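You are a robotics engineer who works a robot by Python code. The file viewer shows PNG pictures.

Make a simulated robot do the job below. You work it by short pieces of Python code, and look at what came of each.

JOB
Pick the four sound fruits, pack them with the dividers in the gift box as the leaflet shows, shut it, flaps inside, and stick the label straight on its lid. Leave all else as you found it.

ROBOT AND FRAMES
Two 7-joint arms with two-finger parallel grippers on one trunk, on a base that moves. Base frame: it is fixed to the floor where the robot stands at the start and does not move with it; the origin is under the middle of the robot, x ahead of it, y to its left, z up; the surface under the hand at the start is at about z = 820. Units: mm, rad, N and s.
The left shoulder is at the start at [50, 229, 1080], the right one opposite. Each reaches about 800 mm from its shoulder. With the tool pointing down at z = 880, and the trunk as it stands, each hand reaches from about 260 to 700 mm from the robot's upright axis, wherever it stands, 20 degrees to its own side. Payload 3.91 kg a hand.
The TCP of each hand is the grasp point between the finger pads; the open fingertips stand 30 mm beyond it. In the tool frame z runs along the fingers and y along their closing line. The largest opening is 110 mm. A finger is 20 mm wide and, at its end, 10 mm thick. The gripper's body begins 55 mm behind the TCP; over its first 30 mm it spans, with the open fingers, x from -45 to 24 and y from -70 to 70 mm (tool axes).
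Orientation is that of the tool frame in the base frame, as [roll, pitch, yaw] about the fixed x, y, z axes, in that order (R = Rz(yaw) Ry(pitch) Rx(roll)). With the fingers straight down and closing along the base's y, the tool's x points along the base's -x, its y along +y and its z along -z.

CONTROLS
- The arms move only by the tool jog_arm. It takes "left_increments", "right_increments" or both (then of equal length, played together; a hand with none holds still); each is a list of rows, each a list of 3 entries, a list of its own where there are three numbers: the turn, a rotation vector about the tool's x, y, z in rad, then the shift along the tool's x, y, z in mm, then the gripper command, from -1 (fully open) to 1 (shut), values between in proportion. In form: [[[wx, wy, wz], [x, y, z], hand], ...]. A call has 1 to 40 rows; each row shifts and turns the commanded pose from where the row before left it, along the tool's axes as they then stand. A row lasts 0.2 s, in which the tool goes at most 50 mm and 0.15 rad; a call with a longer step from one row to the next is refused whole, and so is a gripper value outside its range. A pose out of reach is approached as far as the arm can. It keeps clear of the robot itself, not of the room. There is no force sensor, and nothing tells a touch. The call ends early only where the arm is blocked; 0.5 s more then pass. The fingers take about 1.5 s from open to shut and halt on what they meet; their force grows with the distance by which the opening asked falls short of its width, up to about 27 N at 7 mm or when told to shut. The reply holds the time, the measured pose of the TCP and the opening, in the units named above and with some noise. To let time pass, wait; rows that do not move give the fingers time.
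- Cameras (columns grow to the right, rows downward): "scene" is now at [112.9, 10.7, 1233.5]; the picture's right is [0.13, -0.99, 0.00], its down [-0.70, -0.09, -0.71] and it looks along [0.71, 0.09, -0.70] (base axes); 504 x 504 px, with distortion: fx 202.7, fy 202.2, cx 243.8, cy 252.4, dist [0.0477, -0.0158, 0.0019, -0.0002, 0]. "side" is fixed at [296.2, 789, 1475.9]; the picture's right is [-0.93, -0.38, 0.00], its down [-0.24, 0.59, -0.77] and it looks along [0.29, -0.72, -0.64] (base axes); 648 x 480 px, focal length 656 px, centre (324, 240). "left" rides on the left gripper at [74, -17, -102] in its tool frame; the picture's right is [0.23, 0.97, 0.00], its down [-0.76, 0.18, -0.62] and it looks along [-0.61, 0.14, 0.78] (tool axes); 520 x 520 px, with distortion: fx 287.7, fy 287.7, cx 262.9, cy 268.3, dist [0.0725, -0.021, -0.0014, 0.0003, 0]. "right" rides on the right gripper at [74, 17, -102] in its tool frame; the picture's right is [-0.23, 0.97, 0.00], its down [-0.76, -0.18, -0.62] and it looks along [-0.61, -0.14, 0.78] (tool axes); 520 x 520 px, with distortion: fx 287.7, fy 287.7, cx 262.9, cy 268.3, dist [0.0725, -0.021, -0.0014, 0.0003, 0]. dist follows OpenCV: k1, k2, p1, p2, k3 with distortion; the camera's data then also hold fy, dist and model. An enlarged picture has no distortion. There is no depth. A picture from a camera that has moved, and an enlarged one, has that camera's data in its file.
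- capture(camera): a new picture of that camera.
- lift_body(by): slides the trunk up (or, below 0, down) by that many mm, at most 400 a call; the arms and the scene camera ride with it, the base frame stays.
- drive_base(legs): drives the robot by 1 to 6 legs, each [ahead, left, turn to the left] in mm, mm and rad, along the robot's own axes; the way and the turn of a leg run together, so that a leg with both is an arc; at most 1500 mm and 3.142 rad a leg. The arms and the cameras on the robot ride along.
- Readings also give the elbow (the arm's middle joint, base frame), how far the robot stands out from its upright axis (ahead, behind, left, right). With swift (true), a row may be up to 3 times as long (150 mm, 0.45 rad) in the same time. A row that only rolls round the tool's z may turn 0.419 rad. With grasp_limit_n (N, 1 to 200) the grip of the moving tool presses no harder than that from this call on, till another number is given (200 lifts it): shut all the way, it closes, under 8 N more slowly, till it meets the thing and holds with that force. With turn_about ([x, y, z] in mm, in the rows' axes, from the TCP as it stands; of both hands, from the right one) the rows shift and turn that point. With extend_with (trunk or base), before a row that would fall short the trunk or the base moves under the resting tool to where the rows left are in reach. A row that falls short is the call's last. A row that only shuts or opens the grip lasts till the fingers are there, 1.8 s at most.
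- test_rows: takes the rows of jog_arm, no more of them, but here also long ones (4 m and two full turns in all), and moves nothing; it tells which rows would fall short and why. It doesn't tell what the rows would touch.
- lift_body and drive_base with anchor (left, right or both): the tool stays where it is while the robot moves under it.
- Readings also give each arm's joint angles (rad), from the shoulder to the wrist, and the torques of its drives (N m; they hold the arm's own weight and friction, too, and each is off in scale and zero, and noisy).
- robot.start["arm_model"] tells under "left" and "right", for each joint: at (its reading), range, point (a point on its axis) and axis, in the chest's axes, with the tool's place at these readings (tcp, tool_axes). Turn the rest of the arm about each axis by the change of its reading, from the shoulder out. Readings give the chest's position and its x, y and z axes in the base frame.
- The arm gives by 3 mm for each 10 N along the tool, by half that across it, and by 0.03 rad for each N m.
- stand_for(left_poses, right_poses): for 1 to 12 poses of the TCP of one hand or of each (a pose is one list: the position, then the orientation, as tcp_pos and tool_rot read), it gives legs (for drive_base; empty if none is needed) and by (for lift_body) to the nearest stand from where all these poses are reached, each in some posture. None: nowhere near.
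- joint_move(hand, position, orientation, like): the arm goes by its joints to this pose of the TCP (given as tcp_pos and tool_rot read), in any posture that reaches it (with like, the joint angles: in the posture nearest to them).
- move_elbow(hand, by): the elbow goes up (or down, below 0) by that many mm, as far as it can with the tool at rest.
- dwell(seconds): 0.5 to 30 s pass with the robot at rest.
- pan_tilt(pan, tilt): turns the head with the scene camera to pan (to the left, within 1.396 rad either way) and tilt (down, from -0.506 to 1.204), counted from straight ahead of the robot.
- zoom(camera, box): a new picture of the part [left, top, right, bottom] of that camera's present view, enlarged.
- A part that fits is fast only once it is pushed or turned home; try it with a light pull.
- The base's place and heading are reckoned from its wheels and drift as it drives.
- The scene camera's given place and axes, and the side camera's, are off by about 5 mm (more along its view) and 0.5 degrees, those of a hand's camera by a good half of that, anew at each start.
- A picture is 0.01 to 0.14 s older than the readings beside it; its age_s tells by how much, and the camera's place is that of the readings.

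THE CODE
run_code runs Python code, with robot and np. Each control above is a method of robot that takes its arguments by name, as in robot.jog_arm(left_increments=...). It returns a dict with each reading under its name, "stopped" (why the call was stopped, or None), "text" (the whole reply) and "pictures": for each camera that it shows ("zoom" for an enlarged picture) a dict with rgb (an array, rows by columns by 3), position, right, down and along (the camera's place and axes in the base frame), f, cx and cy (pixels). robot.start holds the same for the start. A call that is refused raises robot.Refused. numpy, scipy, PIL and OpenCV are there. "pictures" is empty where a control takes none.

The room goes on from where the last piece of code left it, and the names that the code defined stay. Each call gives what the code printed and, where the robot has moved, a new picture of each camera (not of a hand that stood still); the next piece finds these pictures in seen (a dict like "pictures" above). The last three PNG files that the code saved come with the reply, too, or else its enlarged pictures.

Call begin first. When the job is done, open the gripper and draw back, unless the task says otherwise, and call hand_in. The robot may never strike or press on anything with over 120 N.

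Request:
begin()

```text
The code runs in /workdir/runs/start0.
t: 0.0
left_tcp_pos: [369.1, 262.8, 955.6]
left_tool_rot: [-3.141, 0.001, 3.141]
left_grip_width: 109.9
left_joint angles: [1.131, 1.019, -0.808, 2.142, 1.578, -2.011, 1.037]
left_joint torques: [8.26, 0.83, 5.4, -1.15, -0.01, 0.15, 0.08]
left_elbow: [213.5, 486.3, 1016.7]
right_tcp_pos: [463.2, -125.6, 992.2]
right_tool_rot: [-3.141, 0.0, 3.142]
right_grip_width: 110.1
right_joint angles: [1.456, 0.504, -1.087, 1.672, -1.635, 2.005, -2.012]
right_joint torques: [13.45, -0.01, 6.16, 0.99, 0.05, -0.04, -0.01]
right_elbow: [327.2, -364.5, 1056.2]
trunk travel left (down, up): [-300.0, 203.0]
robot x, y, heading: [2.9, -2.2, 0.005]
stands out: [509.0, 295.0, 557.0, 434.0]
chest position: [0.4, 0.5, 1078.8]
chest axes: [[1.0, 0.0, 0.0], [0.0, 1.0, 0.0], [0.0, 0.0, 1.0]]
head pan, tilt: [0.127, 0.777]
at 0 s; pictures: scene, right, left, side
```

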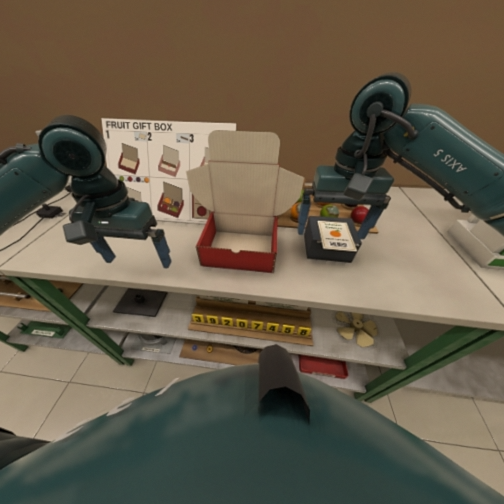

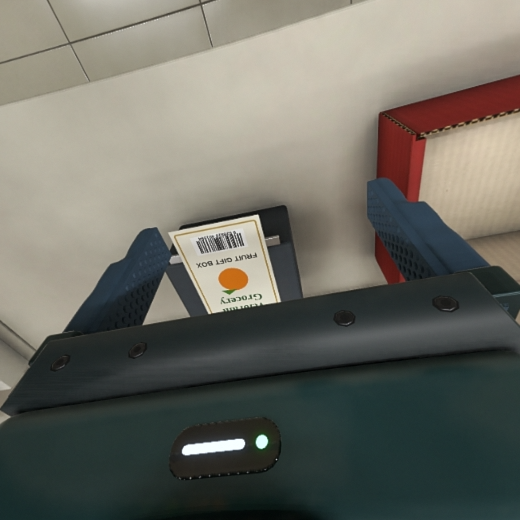

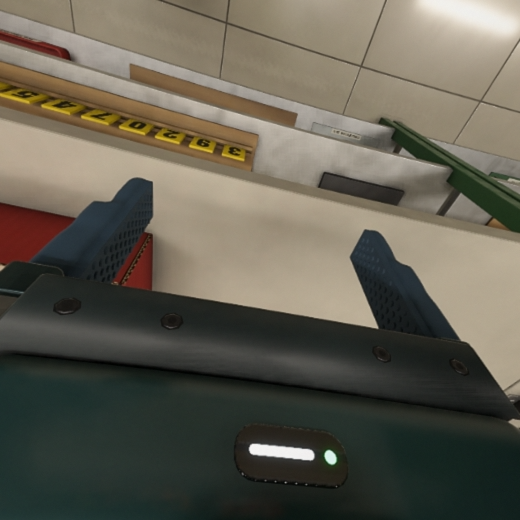

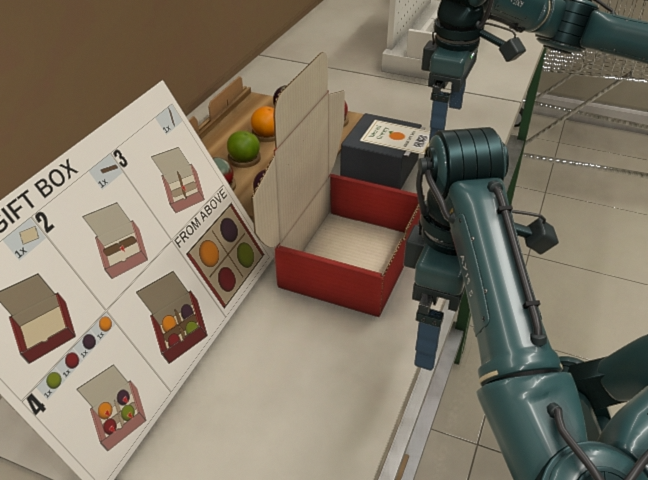

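```python
from PIL import Image
import cv2, time
def save(p,name):
    Image.fromarray(p['rgb'] if isinstance(p,dict) else p).save(name)
print(robot.start.keys())
print(robot.start['arm_model'])
z=robot.zoom(camera='side',box=[0,70,290,480]); save(z['pictures']['zoom'],'a.png'); print(z['text']); print({k:v for k,v in z['pictures']['zoom'].items() if k!='rgb'}, z['pictures']['zoom']['rgb'].shape)
z=robot.zoom(camera='scene',box=[95,110,245,230]); save(z['pictures']['zoom'],'b.png')
z=robot.zoom(camera='side',box=[170,40,440,240]); save(z['pictures']['zoom'],'c.png')
```

```text
dict_keys(['stopped', 'text', 't', 'left_tcp_pos', 'left_tool_rot', 'left_grip_width', 'left_joint angles', 'left_joint torques', 'left_elbow', 'right_tcp_pos', 'right_tool_rot', 'right_grip_width', 'right_joint angles', 'right_joint torques', 'right_elbow', 'trunk travel left (down, up)', 'robot x, y, heading', 'stands out', 'chest position', 'chest axes', 'head pan, tilt', 'pictures', 'arm_model'])
{'left': {'at': [1.13028, 1.01857, -0.80879, 2.141, 1.57848, -2.0101, 1.0362], 'range': [[-1.15192, 2.96706], [-0.40143, 2.56563], [-2.56563, 2.56563], [0.03491, 2.51327], [-2.86234, 2.86234], [-2.00713, 2.00713], [-3.00197, 3.00197]], 'point': [[50.0, 164.6, 0.0], [50.0, 229.0, 0.0], [94.1, 308.2, -20.8], [214.1, 485.3, -62.1], [275.5, 420.8, -21.2], [369.5, 261.9, 65.6], [369.5, 261.9, 10.6]], 'axis': [[0.0, -1.0, 0.0], [0.4265, 0.0, 0.9045], [-0.4745, -0.8514, 0.2237], [0.223, -0.3621, -0.9051], [-0.4608, 0.779, -0.4252], [-0.8607, -0.509, 0.0001], [0.0001, 0.0, 1.0]], 'slides': [False, False, False, False, False, False, False], 'tcp': [369.5, 261.9, -124.4], 'tool_axes': [[-1.0, 0.0005, 0.0001], [0.0005, 1.0, 0.0], [-0.0001, 0.0, -1.0]]}, 'right': {'at': [1.4556, 0.50405, -1.08717, 1.67133, -1.63555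, 2.00503, -2.01306], 'range': [[-1.15192, 2.96706], [-0.40143, 2.56563], [-2.56563, 2.56563], [0.03491, 2.51327], [-2.86234, 2.86234], [-2.00713, 2.00713], [-3.00197, 3.00197]], 'point': [[50.0, -164.6, 0.0], [50.0, -229.0, 0.0], [130.9, -273.9, -9.4], [329.2, -363.2, -22.9], [384.8, -292.6, 16.3], [464.0, -125.3, 102.1], [464.0, -125.3, 47.1]], 'axis': [[0.0, -1.0, 0.0], [-0.1149, 0.0, -0.9934], [0.8699, -0.4829, -0.1007], [-0.1213, -0.4072, 0.9053], [0.3884, 0.8198, 0.4208], [-0.9037, 0.4281, 0.0], [0.0, 0.0001, -1.0]], 'slides': [False, False, False, False, False, False, False], 'tcp': [464.0, -125.3, -87.9], 'tool_axes': [[-1.0, 0.0001, 0.0], [0.0001, 1.0, 0.0001], [0.0, 0.0001, -1.0]]}}
1.17 times; it has an f, cx and cy of its own
{'position': array([ 296.2,  789. , 1475.9]), 'right': array([-0.9259, -0.3778,  0.    ]), 'down': array([-0.24  ,  0.5882, -0.7723]), 'along': array([ 0.2918, -0.7151, -0.6353]), 'f': 767.6, 'cx': 379.3, 'cy': 199.0, 'age_s': 0.056} (480, 648, 3)
at 0 s; pictures: a.png, b.png, c.png
```

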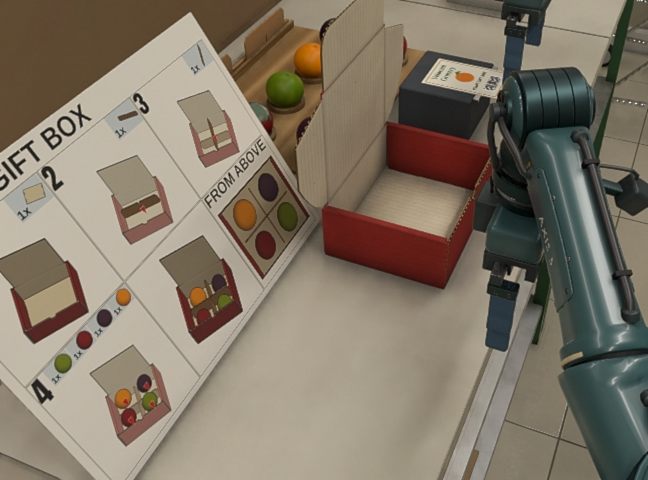

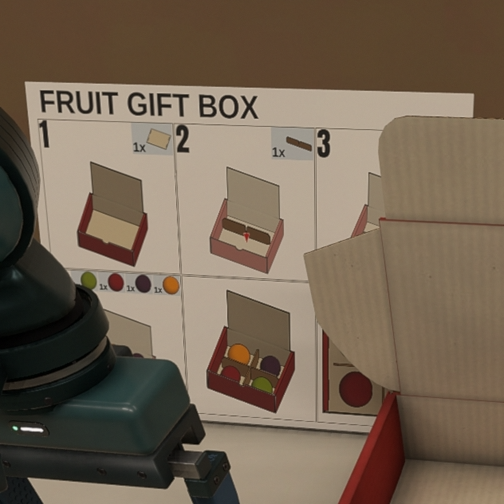

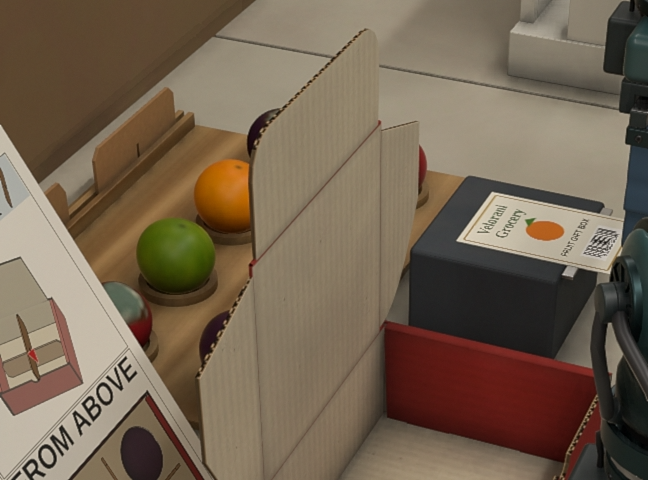

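```python
z=robot.zoom(camera='side',box=[0,180,140,370]); save(z['pictures']['zoom'],'a.png')
z=robot.zoom(camera='side',box=[70,90,230,290]); save(z['pictures']['zoom'],'b.png')
z=robot.zoom(camera='side',box=[130,180,290,370]); save(z['pictures']['zoom'],'c.png')
```

```text
at 0 s; pictures: a.png, b.png, c.png
```

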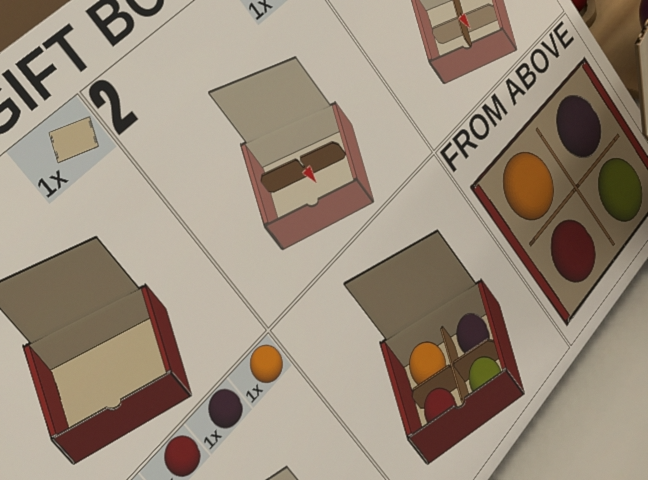

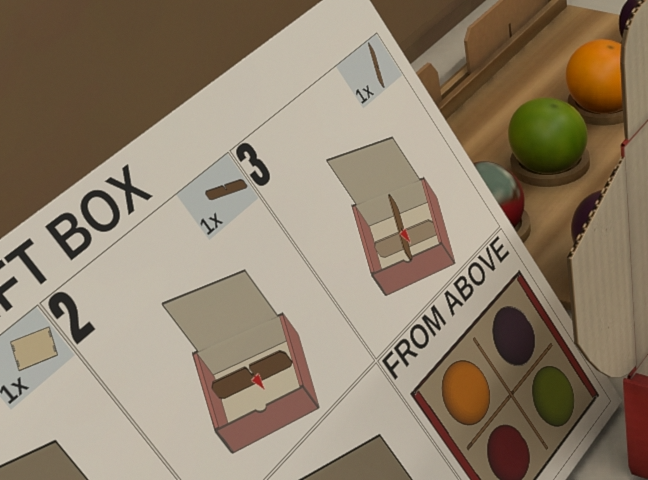

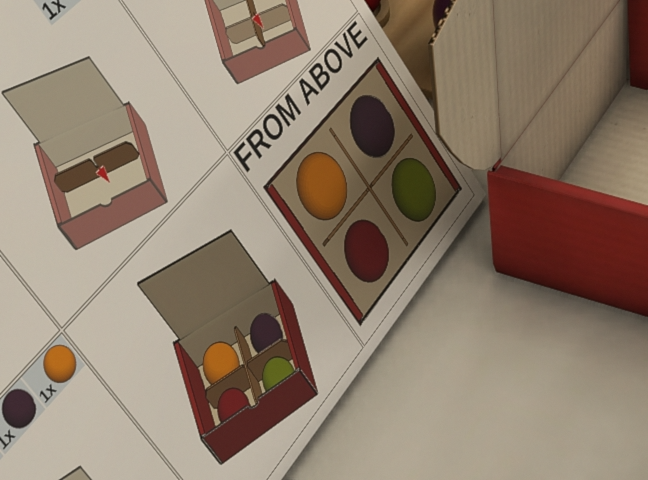

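```python
z=robot.zoom(camera='scene',box=[170,120,330,280]); save(z['pictures']['zoom'],'a.png')
z=robot.zoom(camera='scene',box=[275,160,395,280]); save(z['pictures']['zoom'],'b.png')
z=robot.zoom(camera='side',box=[20,300,180,470]); save(z['pictures']['zoom'],'c.png')
```

```text
at 0 s; pictures: a.png, b.png, c.png
```

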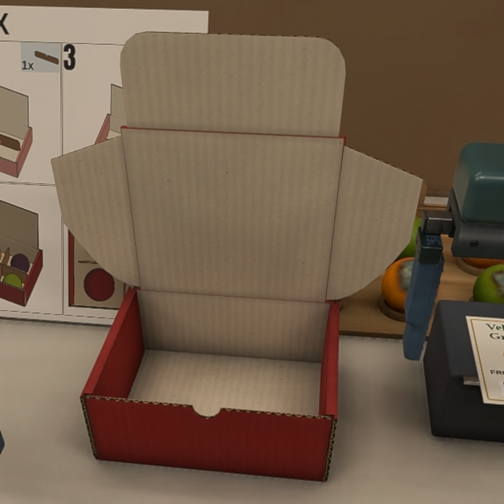

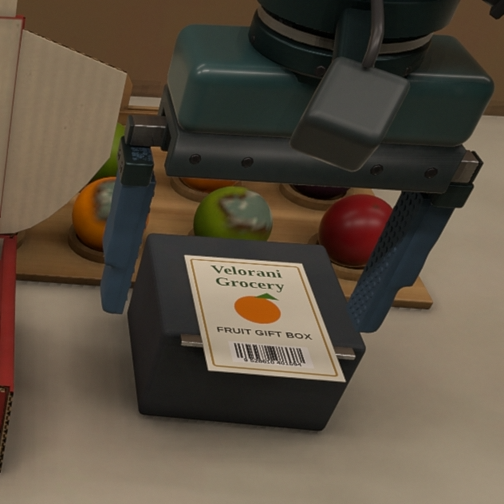

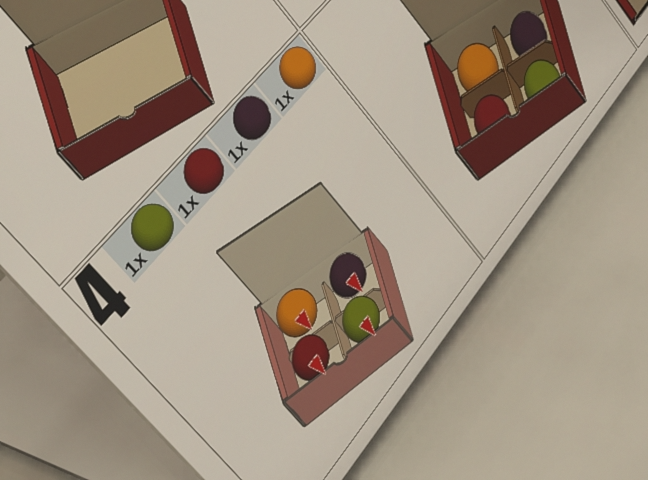

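```python
from scipy.spatial.transform import Rotation as Rot
np.set_printoptions(precision=3,suppress=True,linewidth=160)
S={'last':robot.start}
def upd(r):
    if 'left_tcp_pos' in r: S['last']=r
    return r
def pose(h):
    r=S['last']; return np.array(r[h+'_tcp_pos'],float), Rot.from_euler('xyz',r[h+'_tool_rot']).as_matrix()
def ray(p,u,v):
    fx=p['f']; fy=p.get('fy',fx)
    if p.get('dist') is not None:
        K=np.array([[fx,0,p['cx']],[0,fy,p['cy']],[0,0,1.]])
        x,y=cv2.undistortPoints(np.array([[[u,v]]],float),K,np.array(p['dist'],float))[0,0]
    else:
        x=(u-p['cx'])/fx; y=(v-p['cy'])/fy
    d=np.array(p['right'])*x+np.array(p['down'])*y+np.array(p['along'])
    return np.array(p['position'],float), d/np.linalg.norm(d)
def onz(p,u,v,z):
    o,d=ray(p,u,v); return o+d*(z-o[2])/d[2]
def onplane(p,u,v,p0,n):
    o,d=ray(p,u,v); return o+d*np.dot(np.array(p0)-o,n)/np.dot(d,n)
def tri(*obs):
    A=np.zeros((3,3)); b=np.zeros(3); rs=[]
    for p,u,v in obs:
        o,d=ray(p,u,v); M=np.eye(3)-np.outer(d,d); A+=M; b+=M@o; rs.append((o,M))
    X=np.linalg.solve(A,b)
    return X, np.array([np.linalg.norm(M@(X-o)) for o,M in rs])
def proj(p,X):
    d=np.array(X,float)-np.array(p['position'])
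    x=d@p['right']/(d@p['along']); y=d@p['down']/(d@p['along'])
    if p.get('dist') is not None:
        k1,k2,p1,p2,k3=p['dist']; r2=x*x+y*y; s=1+k1*r2+k2*r2*r2+k3*r2**3
        x,y=x*s+2*p1*x*y+p2*(r2+2*x*x), y*s+p1*(r2+2*y*y)+2*p2*x*y
    return np.array([x*p['f']+p['cx'], y*p.get('fy',p['f'])+p['cy']])
P=robot.start['pictures']
print({k:v for k,v in P['scene'].items() if k!='rgb'})
sc,sd=P['scene'],P['side']
for n,a,b in [('FL bottom',(200,265),(380,316)),('FL top',(196,246),(382,277)),('BL top',(213,212),(277,247)),('BR top',(277,216),(331,174)),('lid top L',(209,162),(275,148)),('lid top R',(279,165),(329,91))]:
    print(n,tri((sc,*a),(sd,*b)))
```

```text
{'position': array([ 112.9,   10.7, 1233.5]), 'right': array([ 0.127, -0.992,  0.   ]), 'down': array([-0.695, -0.089, -0.713]), 'along': array([ 0.707,  0.09 , -0.701]), 'f': 202.7, 'cx': 243.8, 'cy': 252.4, 'fy': 202.2, 'dist': array([ 0.048, -0.016,  0.002, -0.   ,  0.   ]), 'model': 'radial', 'age_s': 0.046}
FL bottom (array([463.624, 175.711, 822.015]), array([0.672, 0.672]))
FL top (array([464.632, 174.738, 892.673]), array([0.287, 0.287]))
BL top (array([619.519, 169.227, 890.947]), array([0.091, 0.091]))
BR top (array([615.262, -21.9  , 895.548]), array([0.514, 0.514]))
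lid top L (array([ 617.616,  160.695, 1041.794]), array([3.537, 3.537]))
lid top R (array([ 614.382,  -10.476, 1042.468]), array([1.68, 1.68]))
at 0 s; pictures: none, as the robot has not moved
```

```python
r=upd(robot.lift_body(by=190)); print(r['text'])
r=upd(robot.pan_tilt(pan=-0.15,tilt=0.8)); print(r['text'])
```

```text
t: 3.0
left_tcp_pos: [370.1, 261.3, 1145.1]
left_tool_rot: [-3.141, 0.001, 3.141]
left_grip_width: 109.9
left_joint angles: [1.141, 1.019, -0.813, 2.14, 1.587, -2.012, 1.038]
left_joint torques: [8.79, 0.63, 5.58, -1.44, 0.06, -0.01, 0.16]
left_elbow: [215.0, 484.0, 1204.7]
right_tcp_pos: [465.6, -126.3, 1180.8]
right_tool_rot: [-3.141, 0.0, 3.142]
right_grip_width: 110.1
right_joint angles: [1.463, 0.503, -1.089, 1.669, -1.63, 2.007, -2.014]
right_joint torques: [14.02, -0.53, 6.3, 0.67, 0.19, 0.03, 0.01]
right_elbow: [330.1, -360.8, 1247.4]
trunk travel left (down, up): [-490.0, 13.0]
robot x, y, heading: [2.9, -2.2, 0.005]
stands out: [510.0, 295.0, 557.0, 434.0]
chest position: [-0.2, -0.6, 1266.5]
chest axes: [[1.0, 0.0, -0.0003], [0.0, 1.0, 0.0], [0.0003, 0.0, 1.0]]
head pan, tilt: [0.127, 0.777]
t: 4.1
left_tcp_pos: [370.0, 261.2, 1145.6]
left_tool_rot: [-3.141, 0.001, 3.141]
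left_grip_width: 109.9
left_joint angles: [1.141, 1.018, -0.813, 2.138, 1.587, -2.012, 1.038]
left_joint torques: [8.48, 1.03, 5.26, -1.18, 0.02, 0.1, 0.09]
left_elbow: [215.0, 484.0, 1204.7]
right_tcp_pos: [464.3, -125.2, 1182.7]
right_tool_rot: [-3.141, 0.0, 3.142]
right_grip_width: 110.1
right_joint angles: [1.463, 0.503, -1.087, 1.667, -1.63, 2.007, -2.014]
right_joint torques: [13.58, -0.06, 6.09, 0.9, 0.06, -0.05, 0.01]
right_elbow: [328.2, -363.4, 1246.1]
trunk travel left (down, up): [-490.0, 13.0]
robot x, y, heading: [2.9, -2.2, 0.005]
stands out: [510.0, 295.0, 557.0, 434.0]
chest position: [-0.5, -0.6, 1266.5]
chest axes: [[1.0, 0.0, 0.0], [0.0, 1.0, 0.0], [0.0, 0.0, 1.0]]
head pan, tilt: [-0.148, 0.801]
at 4 s; pictures: scene, right, left, side
```

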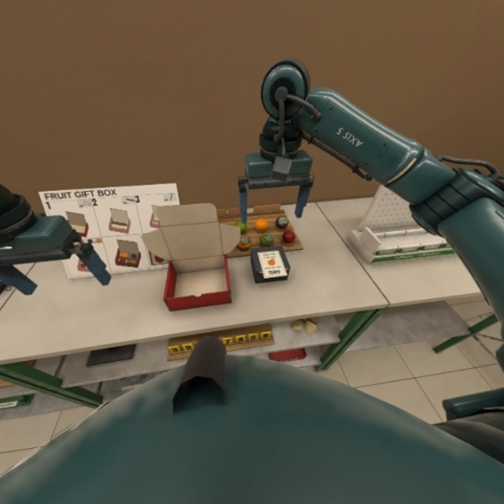

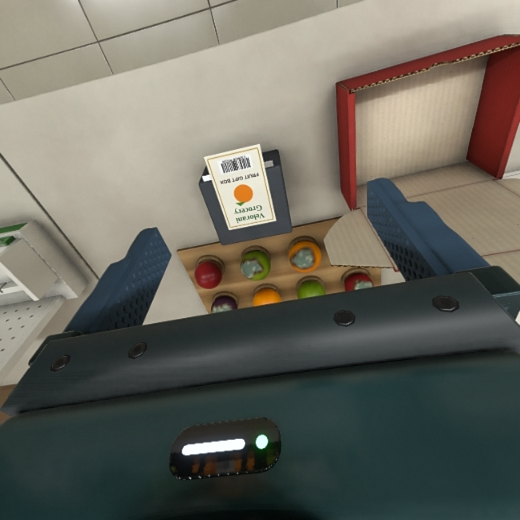

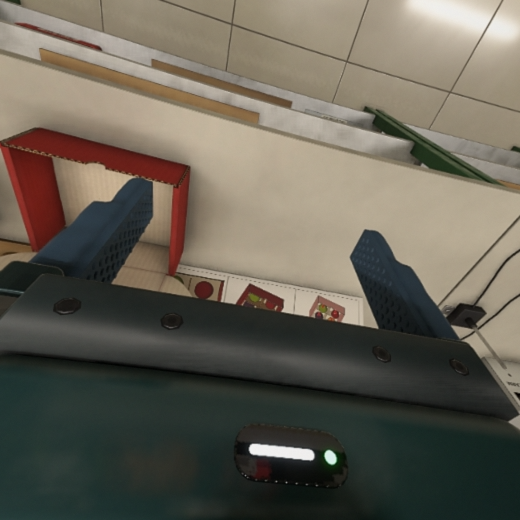

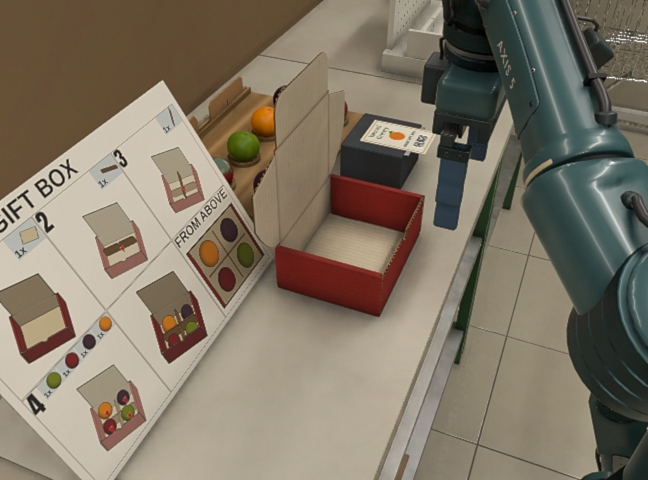

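```python
G={'left':-1.0,'right':-1.0}
R0=np.array([[-1,0,0],[0,1,0],[0,0,-1.]])
def Rz(d): return Rot.from_euler('z',d,degrees=True).as_matrix()
def Ry(d): return Rot.from_euler('y',d,degrees=True).as_matrix()
def Rx(d): return Rot.from_euler('x',d,degrees=True).as_matrix()
def mkrows(p,R,wps,g,step=30,astep=0.12):
    rows=[]
    for wp in wps:
        p1=np.array(wp[0],float) if wp[0] is not None else p
        R1=wp[1] if len(wp)>1 and wp[1] is not None else R
        g1=wp[2] if len(wp)>2 and wp[2] is not None else g
        st=wp[3] if len(wp)>3 else step
        w=Rot.from_matrix(R.T@R1).as_rotvec()
        n=int(max(1,np.ceil(np.linalg.norm(p1-p)/st-1e-9),np.ceil(np.linalg.norm(w)/astep-1e-9)))
        d=(p1-p)/n
        for i in range(n):
            rows.append([(w/n).tolist(),(R.T@d).tolist(),float(g1)])
            R=R@Rot.from_rotvec(w/n).as_matrix()
        p=p1; R=R1; g=g1
    return rows,g
def show(h):
    r=S['last']; p,R=pose(h)
    print(h,'t',r['t'],'pos',p,'z-axis',R[:,2],'y-axis',R[:,1],'grip',r[h+'_grip_width'],'stopped',r['stopped'])
def path(h,wps,step=30,astep=0.12,quiet=False,**kw):
    p,R=pose(h)
    rows,g=mkrows(p,R,wps,G[h],step,astep)
    for i in range(0,len(rows),40):
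        r=upd(robot.jog_arm(**{h+'_increments':rows[i:i+40]},**kw))
        G[h]=rows[i:i+40][-1][2]
        if r['stopped']: 
            print('STOPPED',r['text']); break
    if not quiet: show(h)
    return r
def goto(h,p=None,R=None,g=None,**kw): return path(h,[(p,R,g)],**kw)
def test(h,wps,frm=None):
    p,R=pose(h)
    rows,g=mkrows(p,R,wps,G[h],4000,3.0)
    r=robot.test_rows(**{h+'_increments':rows}); print(r['text']); return r
def grip(h,g,**kw):
    r=upd(robot.jog_arm(**{h+'_increments':[[[0,0,0],[0,0,0],float(g)]]},**kw)); G[h]=g; show(h); return r
def gw(w): return 1-2*w/110.
def zoom(cam,box,name=None):
    z=robot.zoom(camera=cam,box=[int(round(b)) for b in box])['pictures']['zoom']
    if name: save(z,name)
    return z
def cap(cam,name=None):
    r=robot.capture(camera=cam); z=r['pictures'][cam]
    if name: save(z,name)
    return z
test('right',[([640,-150,1170],R0)])
r=goto('right',[640,-150,1170],R0)
print(r['text'])
```

```text
every row is in reach
right t 5.8 pos [ 640.2 -149.  1170.5] z-axis [-0.002  0.001 -1.   ] y-axis [-0.     1.     0.001] grip 110.1 stopped None
t: 5.8
left_tcp_pos: [369.1, 262.1, 1144.0]
left_tool_rot: [-3.141, 0.001, 3.141]
left_grip_width: 109.9
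left_joint angles: [1.14, 1.019, -0.813, 2.14, 1.585, -2.011, 1.038]
left_joint torques: [8.23, 1.1, 5.68, -1.43, 0.06, 0.16, 0.08]
left_elbow: [216.0, 486.2, 1206.6]
right_tcp_pos: [640.2, -149.0, 1170.5]
right_tool_rot: [3.141, -0.002, 3.142]
right_grip_width: 110.1
right_joint angles: [1.696, 0.099, -1.447, 0.471, -1.634, 1.745, -2.766]
right_joint torques: [17.06, 0.33, 2.84, 1.03, -0.03, -0.12, 0.02]
right_elbow: [360.5, -238.9, 1307.7]
right joints allow a turn about the tool's z of: [5.76, -0.175]
trunk travel left (down, up): [-490.0, 13.0]
robot x, y, heading: [2.9, -2.2, 0.005]
stands out: [685.0, 295.0, 557.0, 302.0]
chest position: [-0.8, -0.3, 1268.2]
chest axes: [[1.0, 0.0, 0.0001], [0.0, 1.0, -0.0001], [-0.0001, 0.0001, 1.0]]
head pan, tilt: [-0.148, 0.801]
at 6 s; pictures: scene, right, side
```

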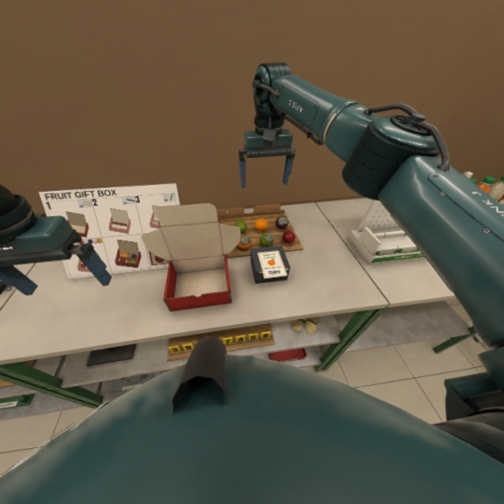

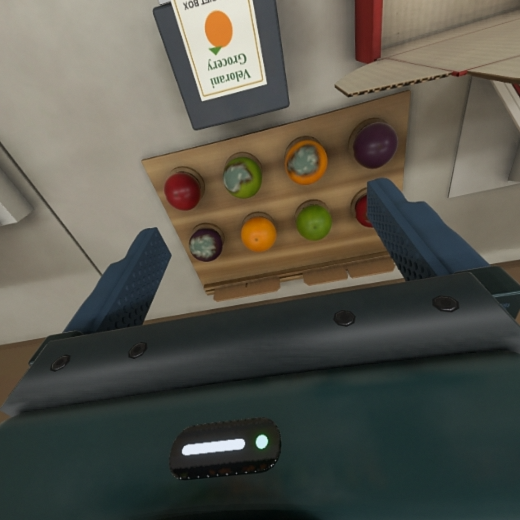

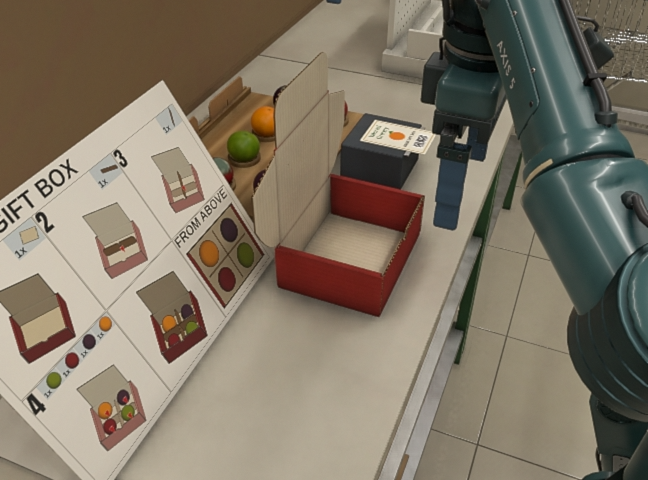

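```python
V1=dict(seen)
zr=zoom('right',[130,80,430,320],'a.png')
zs=zoom('scene',[205,190,315,290],'b.png')
zd=zoom('side',[170,50,370,210],'c.png')
```

```text
at 6 s; pictures: a.png, b.png, c.png
```

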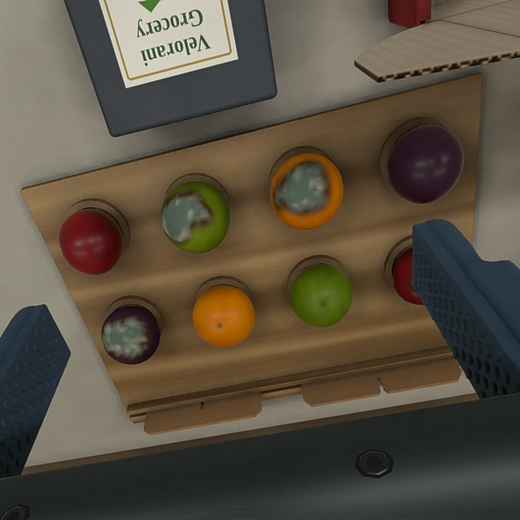

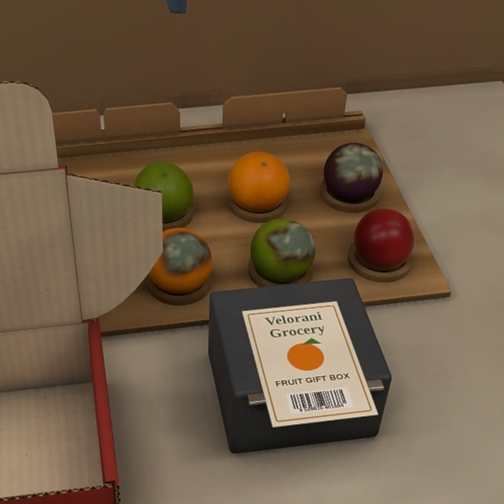

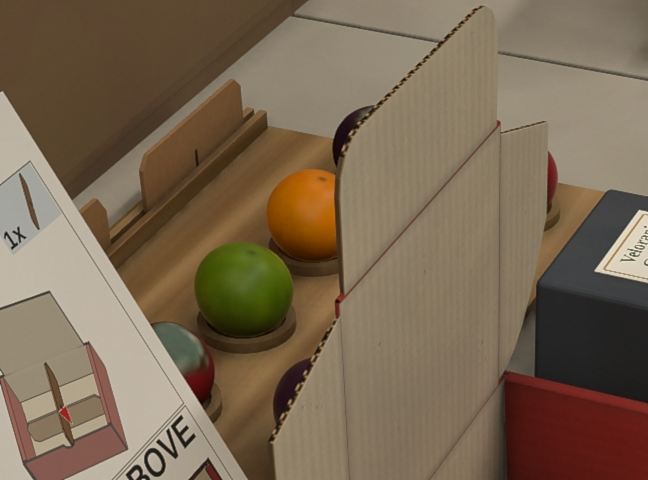

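```python
T=lambda n,*o: print(n,*tri(*o))
T('red',(zr,91,242),(zs,384,238))
T('orange',(zr,223,315),(zs,259,182),(zd,314,215))
T('green',(zr,321,294),(zd,244,289))
T('green+s',(zr,321,294),(zs,163,192),(zd,244,289))
T('m plum',(zr,131,334),(zs,353,172))
T('m green',(zr,195,216),(zs,282,251))
T('m orange',(zr,306,190),(zs,180,259))
print('plum',onz(zr,425,163,860))
T('div B slot top',(zr,203,408),(zs,284,114),(zd,197,152))
T('div A notch',(zr,381,386),(zs,102,112))
T('div B top left',(zr,261,412),(zs,227,97),(zd,143,154))
T('div B top right',(zr,146,432),(zs,342,88),(zd,235,79))
T('div A top right',(zr,306,404),(zs,176,103),(zd,97,199))
T('tray FR',(zr,22,189),(zs,451,292))
print('tray FL',onz(zr,482,73,828))
T('label BL',(zr,238,59),(zs,243,310))
T('label BR',(zr,127,87),(zs,337,302))
T('disp BL',(zr,276,96),(zs,211,291))
T('disp BR',(zr,112,135),(zs,352,281))
T('flap tip',(zr,378,81),(zs,162,193),(zd,547,122))
for n,uv in [('lab FL',(271,426)),('lab FR',(379,417))]: print(n,onz(zs,*uv,893))
```

```text
red [ 717.072 -293.914  852.978] [0.446 0.446]
orange [ 816.334 -198.979  852.864] [1.479 1.563 1.997]
green [ 816.861 -104.971  851.485] [2.104 2.104]
green+s [ 816.548 -104.208  851.23 ] [1.986 1.379 2.463]
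m plum [ 815.131 -292.671  853.995] [0.521 0.521]
m green [ 716.539 -199.322  850.023] [1.153 1.153]
m orange [ 714.576 -105.226  854.6  ] [0.86 0.86]
plum [712.608 -13.472 860.   ]
div B slot top [ 929.463 -249.983  850.645] [0.78  1.275 1.53 ]
div A notch [923.284 -57.507 873.407] [2.754 2.754]
div B top left [ 928.208 -185.613  878.529] [3.155 0.994 4.054]
div B top right [ 929.939 -311.799  875.806] [2.939 1.784 2.37 ]
div A top right [ 934.296 -135.572  871.228] [3.737 2.149 2.942]
tray FR [ 668.542 -345.74   823.094] [0.447 0.447]
tray FL [666.651  37.67  828.   ]
label BL [ 608.877 -139.03   892.282] [0.541 0.541]
label BR [ 607.692 -214.384  891.173] [0.09 0.09]
disp BL [ 635.601 -118.575  890.015] [0.92 0.92]
disp BR [ 634.056 -235.521  886.21 ] [0.507 0.507]
flap tip [ 616.701  -77.936 1012.056] [1.107 1.663 1.062]
lab FL [ 494.192 -135.532  893.   ]
lab FR [ 490.607 -212.822  893.   ]
at 6 s; pictures: none, as the robot has not moved
```

```python
sc=V1['scene']; sd=V1['side']
for uv in [(0,363),(190,336),(385,307)]: print('edge',onz(sc,*uv,820))
for uv in [(376,478),(470,235)]: print('edge side',onz(sd,*uv,820))
s0=P['scene']
T('shelf corner L',(s0,88,327),(sc,45,376))
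print('leg feet',onz(s0,132,362,0),onz(s0,362,399,0),onz(sc,101,405,0),onz(sc,318,370,0))
print(robot.stand_for(right_poses=[[929,-58,870,-np.pi,0,np.pi/2],[929,-250,870,-np.pi,0,np.pi/2]])['text'])
zoom('scene',[0,290,250,504],'a.png'); zoom('scene',[230,250,504,504],'b.png'); zoom('side',[350,200,648,480],'c.png')
```

```text
edge [382.109 595.899 820.   ]
edge [373.562 107.182 820.   ]
edge [ 378.141 -511.2    820.   ]
edge side [390.226 408.219 820.   ]
edge side [387.348 -48.532 820.   ]
shelf corner L [ 1251.872  2490.423 -1730.921] [12.888 12.888]
leg feet [423.811 671.697   0.   ] [ 411.703 -536.712    0.   ] [428.363 738.238   0.   ] [ 406.528 -518.942    0.   ]
legs: None
by: None
at 6 s; pictures: scene, side, a.png, b.png, c.png
```

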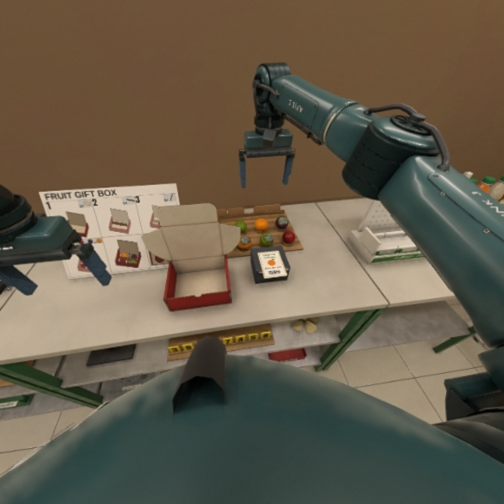

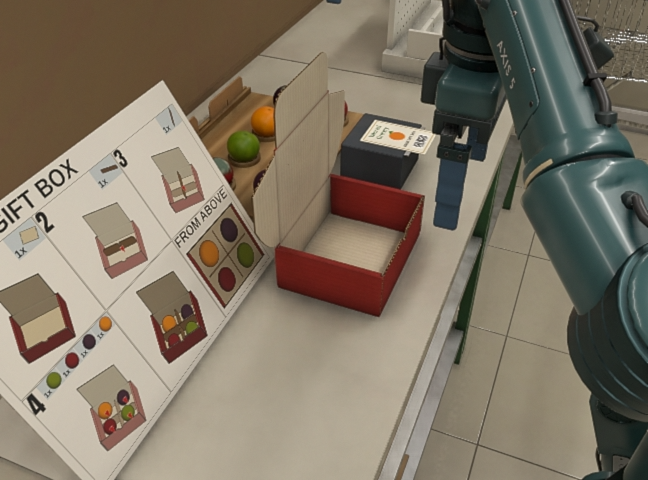

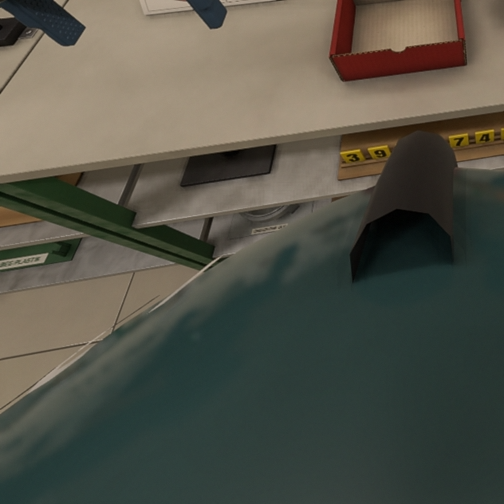

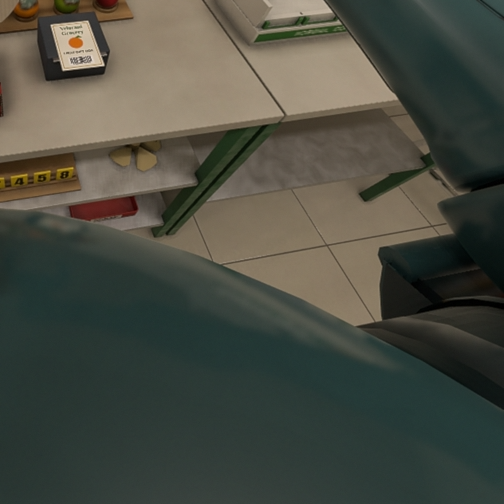

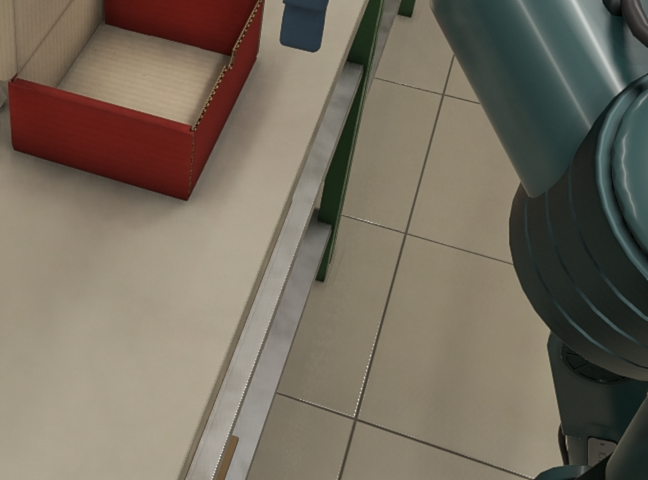

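```python
def rpy(R): return Rot.from_matrix(R).as_euler('xyz').tolist()
for y in (-58,-250):
  for yaw in (90,-90):
    for h in ('right','left'):
        r=robot.stand_for(**{h+'_poses':[[929,y,870]+rpy(Rz(yaw)@R0)]}); print(y,yaw,h,r['text'].replace('\n',' '))
for pp in ([816,-199,855],[816,-104,855],[713,-12,855],[717,-294,855]):
    r=robot.stand_for(right_poses=[pp+rpy(R0)]); print(pp,r['text'].replace('\n',' '))
test('left',[([400,300,1144],Ry(35)@R0)])
```

```text
-58 90 right legs: None by: None
-58 90 left legs: None by: None
-58 -90 right legs: None by: None
-58 -90 left legs: None by: None
-250 90 right legs: None by: None
-250 90 left legs: None by: None
-250 -90 right legs: None by: None
-250 -90 left legs: None by: None
[816, -199, 855] legs: [[75.0, -75.0, 0.0], [0.0, 0.0, 1.047]] by: -200.0
[816, -104, 855] legs: [[75.0, 0.0, 0.0], [0.0, 0.0, 1.047]] by: -200.0
[713, -12, 855] legs: [[75.0, 75.0, 0.0], [0.0, 0.0, 0.524]] by: -200.0
[717, -294, 855] legs: [[75.0, -75.0, 0.0], [0.0, 0.0, 0.524]] by: -200.0
every row is in reach
at 6 s; pictures: scene, side
```

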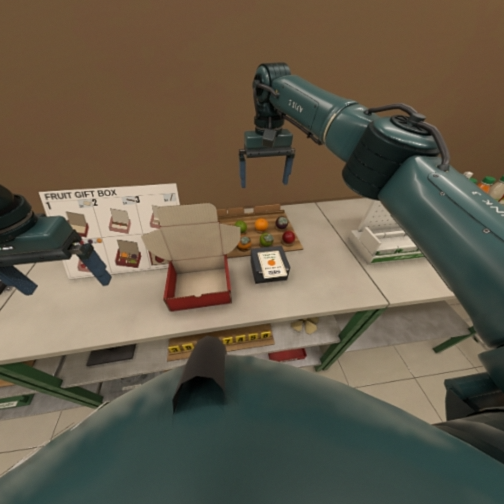

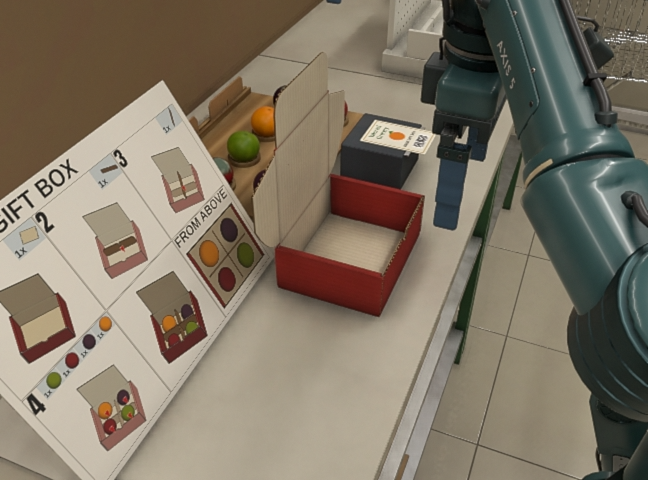

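```python
r=goto('left',[400,300,1144],Ry(35)@R0)
```

```text
left t 7.5 pos [ 401.9  299.7 1145.6] z-axis [-0.577 -0.004 -0.817] y-axis [-0.002  1.    -0.004] grip 109.9 stopped None
at 7 s; pictures: scene, left, side
```

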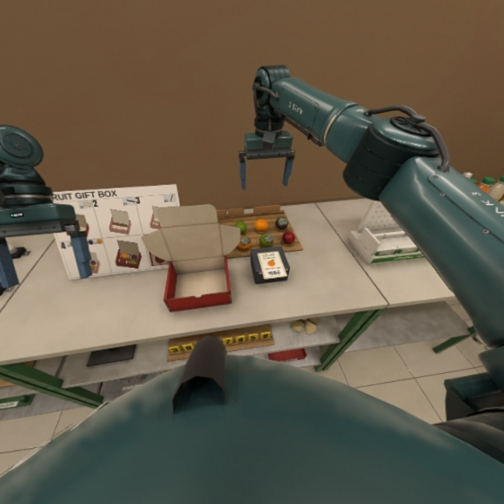

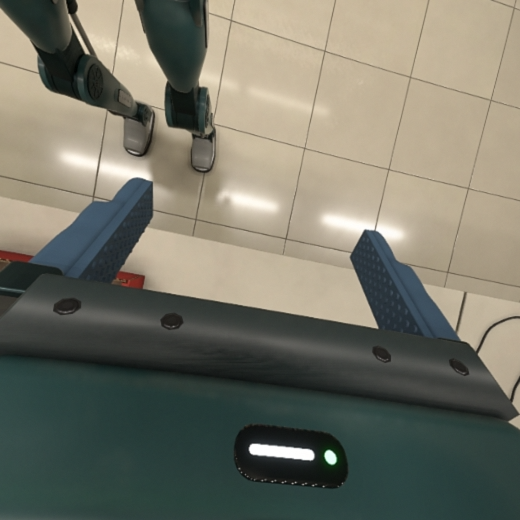

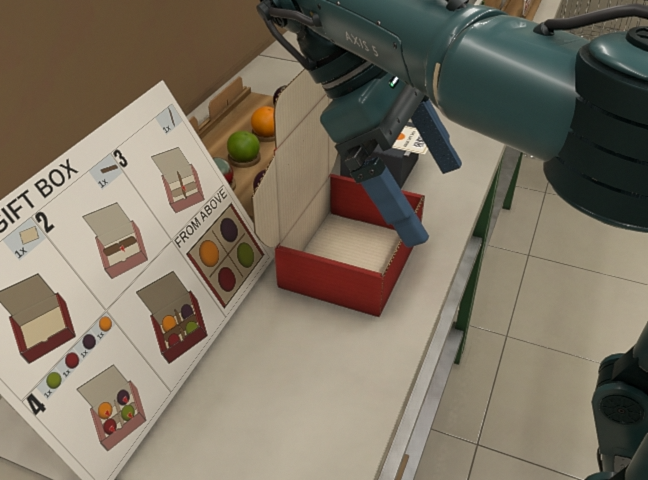

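```python
L1=seen['left']
print('toe L',onz(L1,202,171,20),'toe R',onz(L1,135,155,20),'heel R',onz(L1,146,105,20))
r=goto('left',[380,300,1100],Rz(35)@Ry(70)@R0)
print(r['text'])
```

```text
toe L [104.538 131.583  20.   ] toe R [ 104.82  -131.195   20.   ] heel R [ -91.428 -117.895   20.   ]
left t 9.5 pos [ 378.9  299.7 1099.6] z-axis [-0.769 -0.538 -0.346] y-axis [-0.574  0.819  0.   ] grip 109.9 stopped None
t: 9.5
left_tcp_pos: [378.9, 299.7, 1099.6]
left_tool_rot: [-3.142, -1.218, -2.53]
left_grip_width: 109.9
left_joint angles: [1.588, 0.935, -1.953, 1.262, 2.66, -2.007, 0.965]
left_joint torques: [10.99, -1.76, 5.76, -2.28, 0.57, -0.54, 0.07]
left_elbow: [250.1, 467.0, 1264.6]
right_tcp_pos: [639.2, -150.5, 1168.9]
right_tool_rot: [-3.141, 0.0, 3.142]
right_grip_width: 110.1
right_joint angles: [1.698, 0.101, -1.461, 0.475, -1.621, 1.738, -2.765]
right_joint torques: [17.17, -0.14, 2.96, 0.7, 0.05, -0.02, -0.01]
right_elbow: [357.5, -240.2, 1310.5]
left joints allow a turn about the tool's z of: [3.84, -2.269]
trunk travel left (down, up): [-490.0, 13.0]
robot x, y, heading: [2.9, -2.2, 0.005]
stands out: [685.0, 295.0, 534.0, 302.0]
chest position: [-0.1, 0.4, 1267.7]
chest axes: [[1.0, 0.0, 0.0], [0.0, 1.0, -0.0001], [0.0, 0.0001, 1.0]]
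head pan, tilt: [-0.148, 0.801]
at 9 s; pictures: scene, left, side
```

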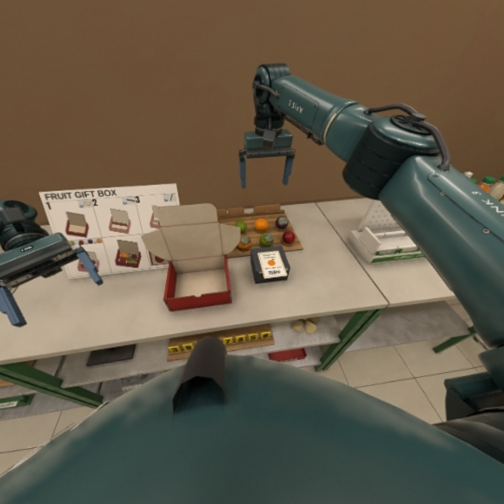

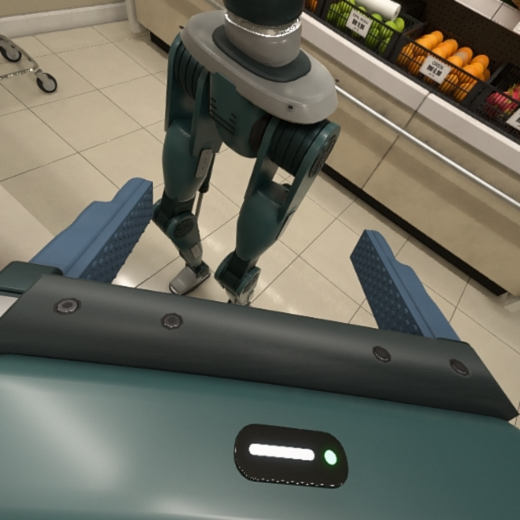

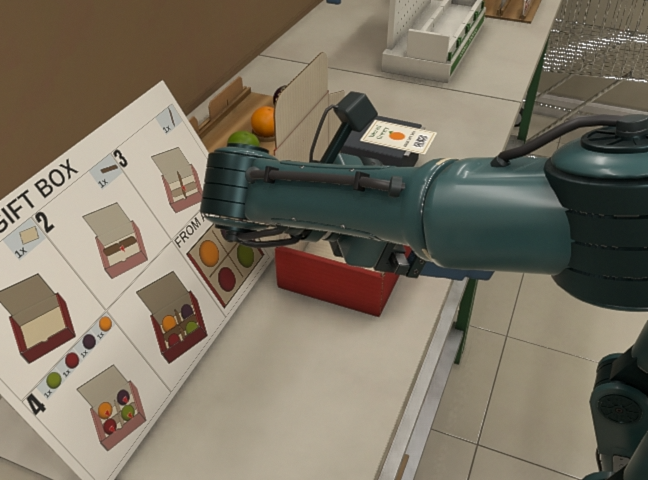

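```python
test('left',[([380,350,1150],Rz(20)@R0),([250,560,1150],Rz(55)@R0),([0,680,1150],Rz(95)@R0)])
test('right',[([450,-330,1200],Rz(-15)@R0),([250,-560,1200],Rz(-55)@R0),([0,-680,1200],Rz(-95)@R0)])
```

```text
every row is in reach
every row is in reach
at 9 s; pictures: scene, side
```

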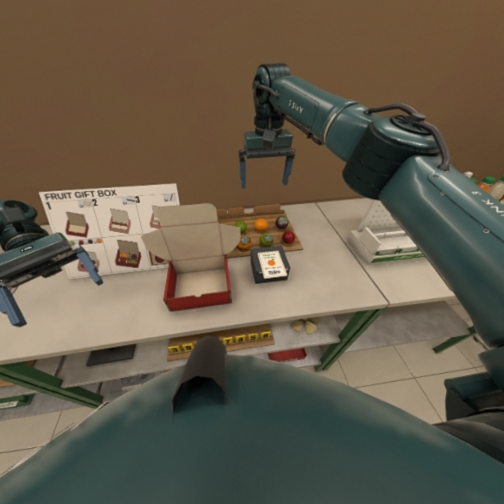

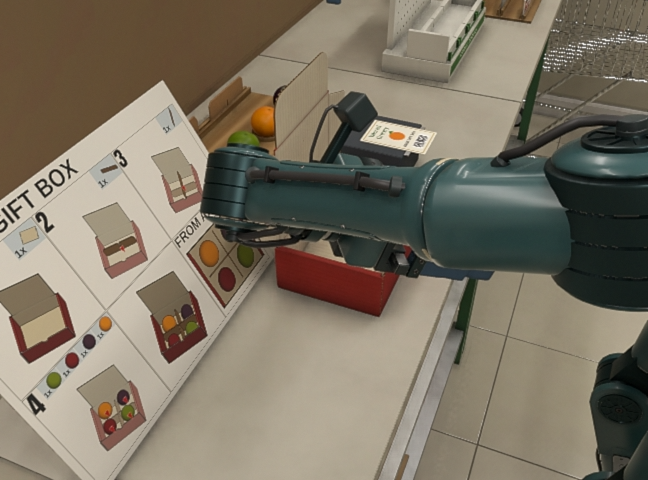

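```python
upd(robot.pan_tilt(pan=1.3,tilt=0.5)); cap('scene','a.png')
upd(robot.pan_tilt(pan=-1.3,tilt=0.5)); cap('scene','b.png')
upd(robot.pan_tilt(pan=0,tilt=0.8));
```

```text
at 16 s; pictures: scene, side, a.png, b.png
```

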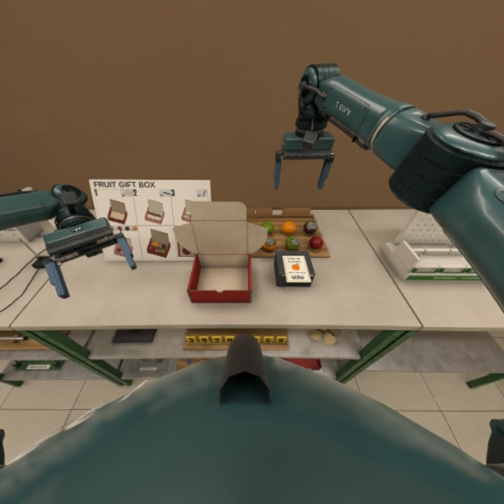

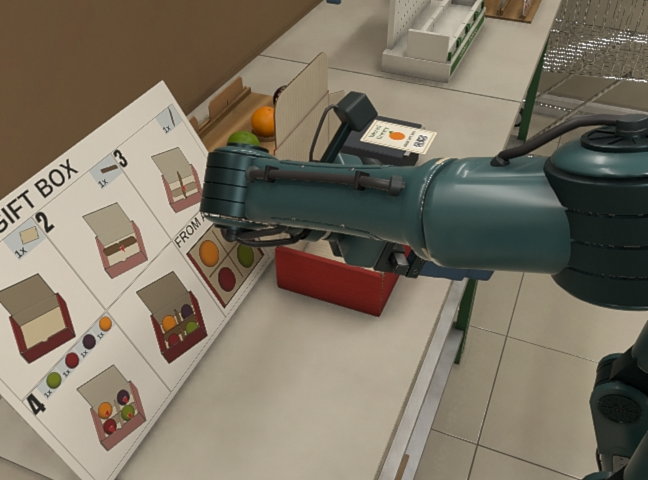

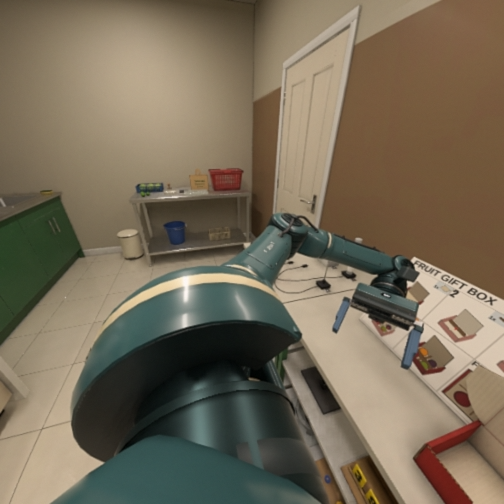

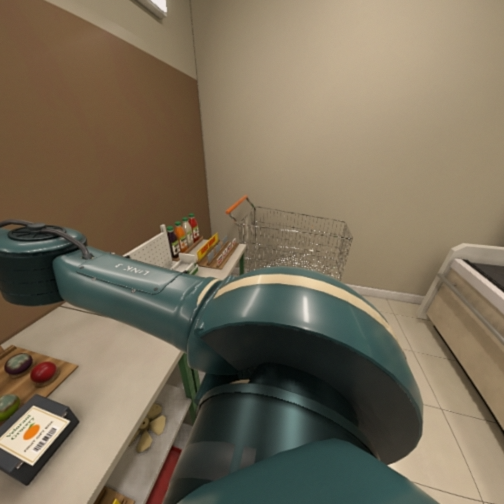

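```python
r=path('left',[([380,350,1150],Rz(20)@R0),([250,560,1150],Rz(55)@R0),([0,680,1150],Rz(95)@R0)])
r=path('right',[([450,-330,1200],Rz(-15)@R0),([250,-560,1200],Rz(-55)@R0),([0,-680,1200],Rz(-95)@R0)])
print(r['text'])
```

```text
left t 22.6 pos [  -1.4  681.2 1152. ] z-axis [ 0.002 -0.001 -1.   ] y-axis [-0.996 -0.088 -0.002] grip 109.9 stopped None
right t 29.1 pos [  -2.  -679.2 1198.3] z-axis [-0.001  0.001 -1.   ] y-axis [ 0.996 -0.088 -0.002] grip 110.1 stopped None
t: 29.1
left_tcp_pos: [-1.1, 680.8, 1152.3]
left_tool_rot: [-3.14, -0.001, -1.483]
left_grip_width: 109.9
left_joint angles: [1.496, 2.452, -1.354, 1.567, 1.63, -1.74, 0.784]
left_joint torques: [-6.74, -0.13, 6.35, -1.45, -0.04, 0.12, 0.17]
left_elbow: [-175.0, 439.6, 1290.2]
right_tcp_pos: [-2.0, -679.2, 1198.3]
right_tool_rot: [-3.14, -0.001, 1.483]
right_grip_width: 110.1
right_joint angles: [1.286, 2.473, -1.25, 1.525, -1.354, 1.719, -2.379]
right_joint torques: [-6.13, 3.88, 6.68, -0.51, -0.02, -0.13, 0.02]
right_elbow: [-170.5, -436.5, 1339.5]
right joints allow a turn about the tool's z of: [5.411, -0.524]
trunk travel left (down, up): [-490.0, 13.0]
robot x, y, heading: [2.9, -2.2, 0.005]
stands out: [295.0, 295.0, 729.0, 727.0]
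chest position: [-0.2, -0.9, 1270.3]
chest axes: [[1.0, 0.0, 0.0], [0.0, 1.0, 0.0001], [0.0, -0.0001, 1.0]]
head pan, tilt: [0.0, 0.799]
at 29 s; pictures: scene, right, left, side
```

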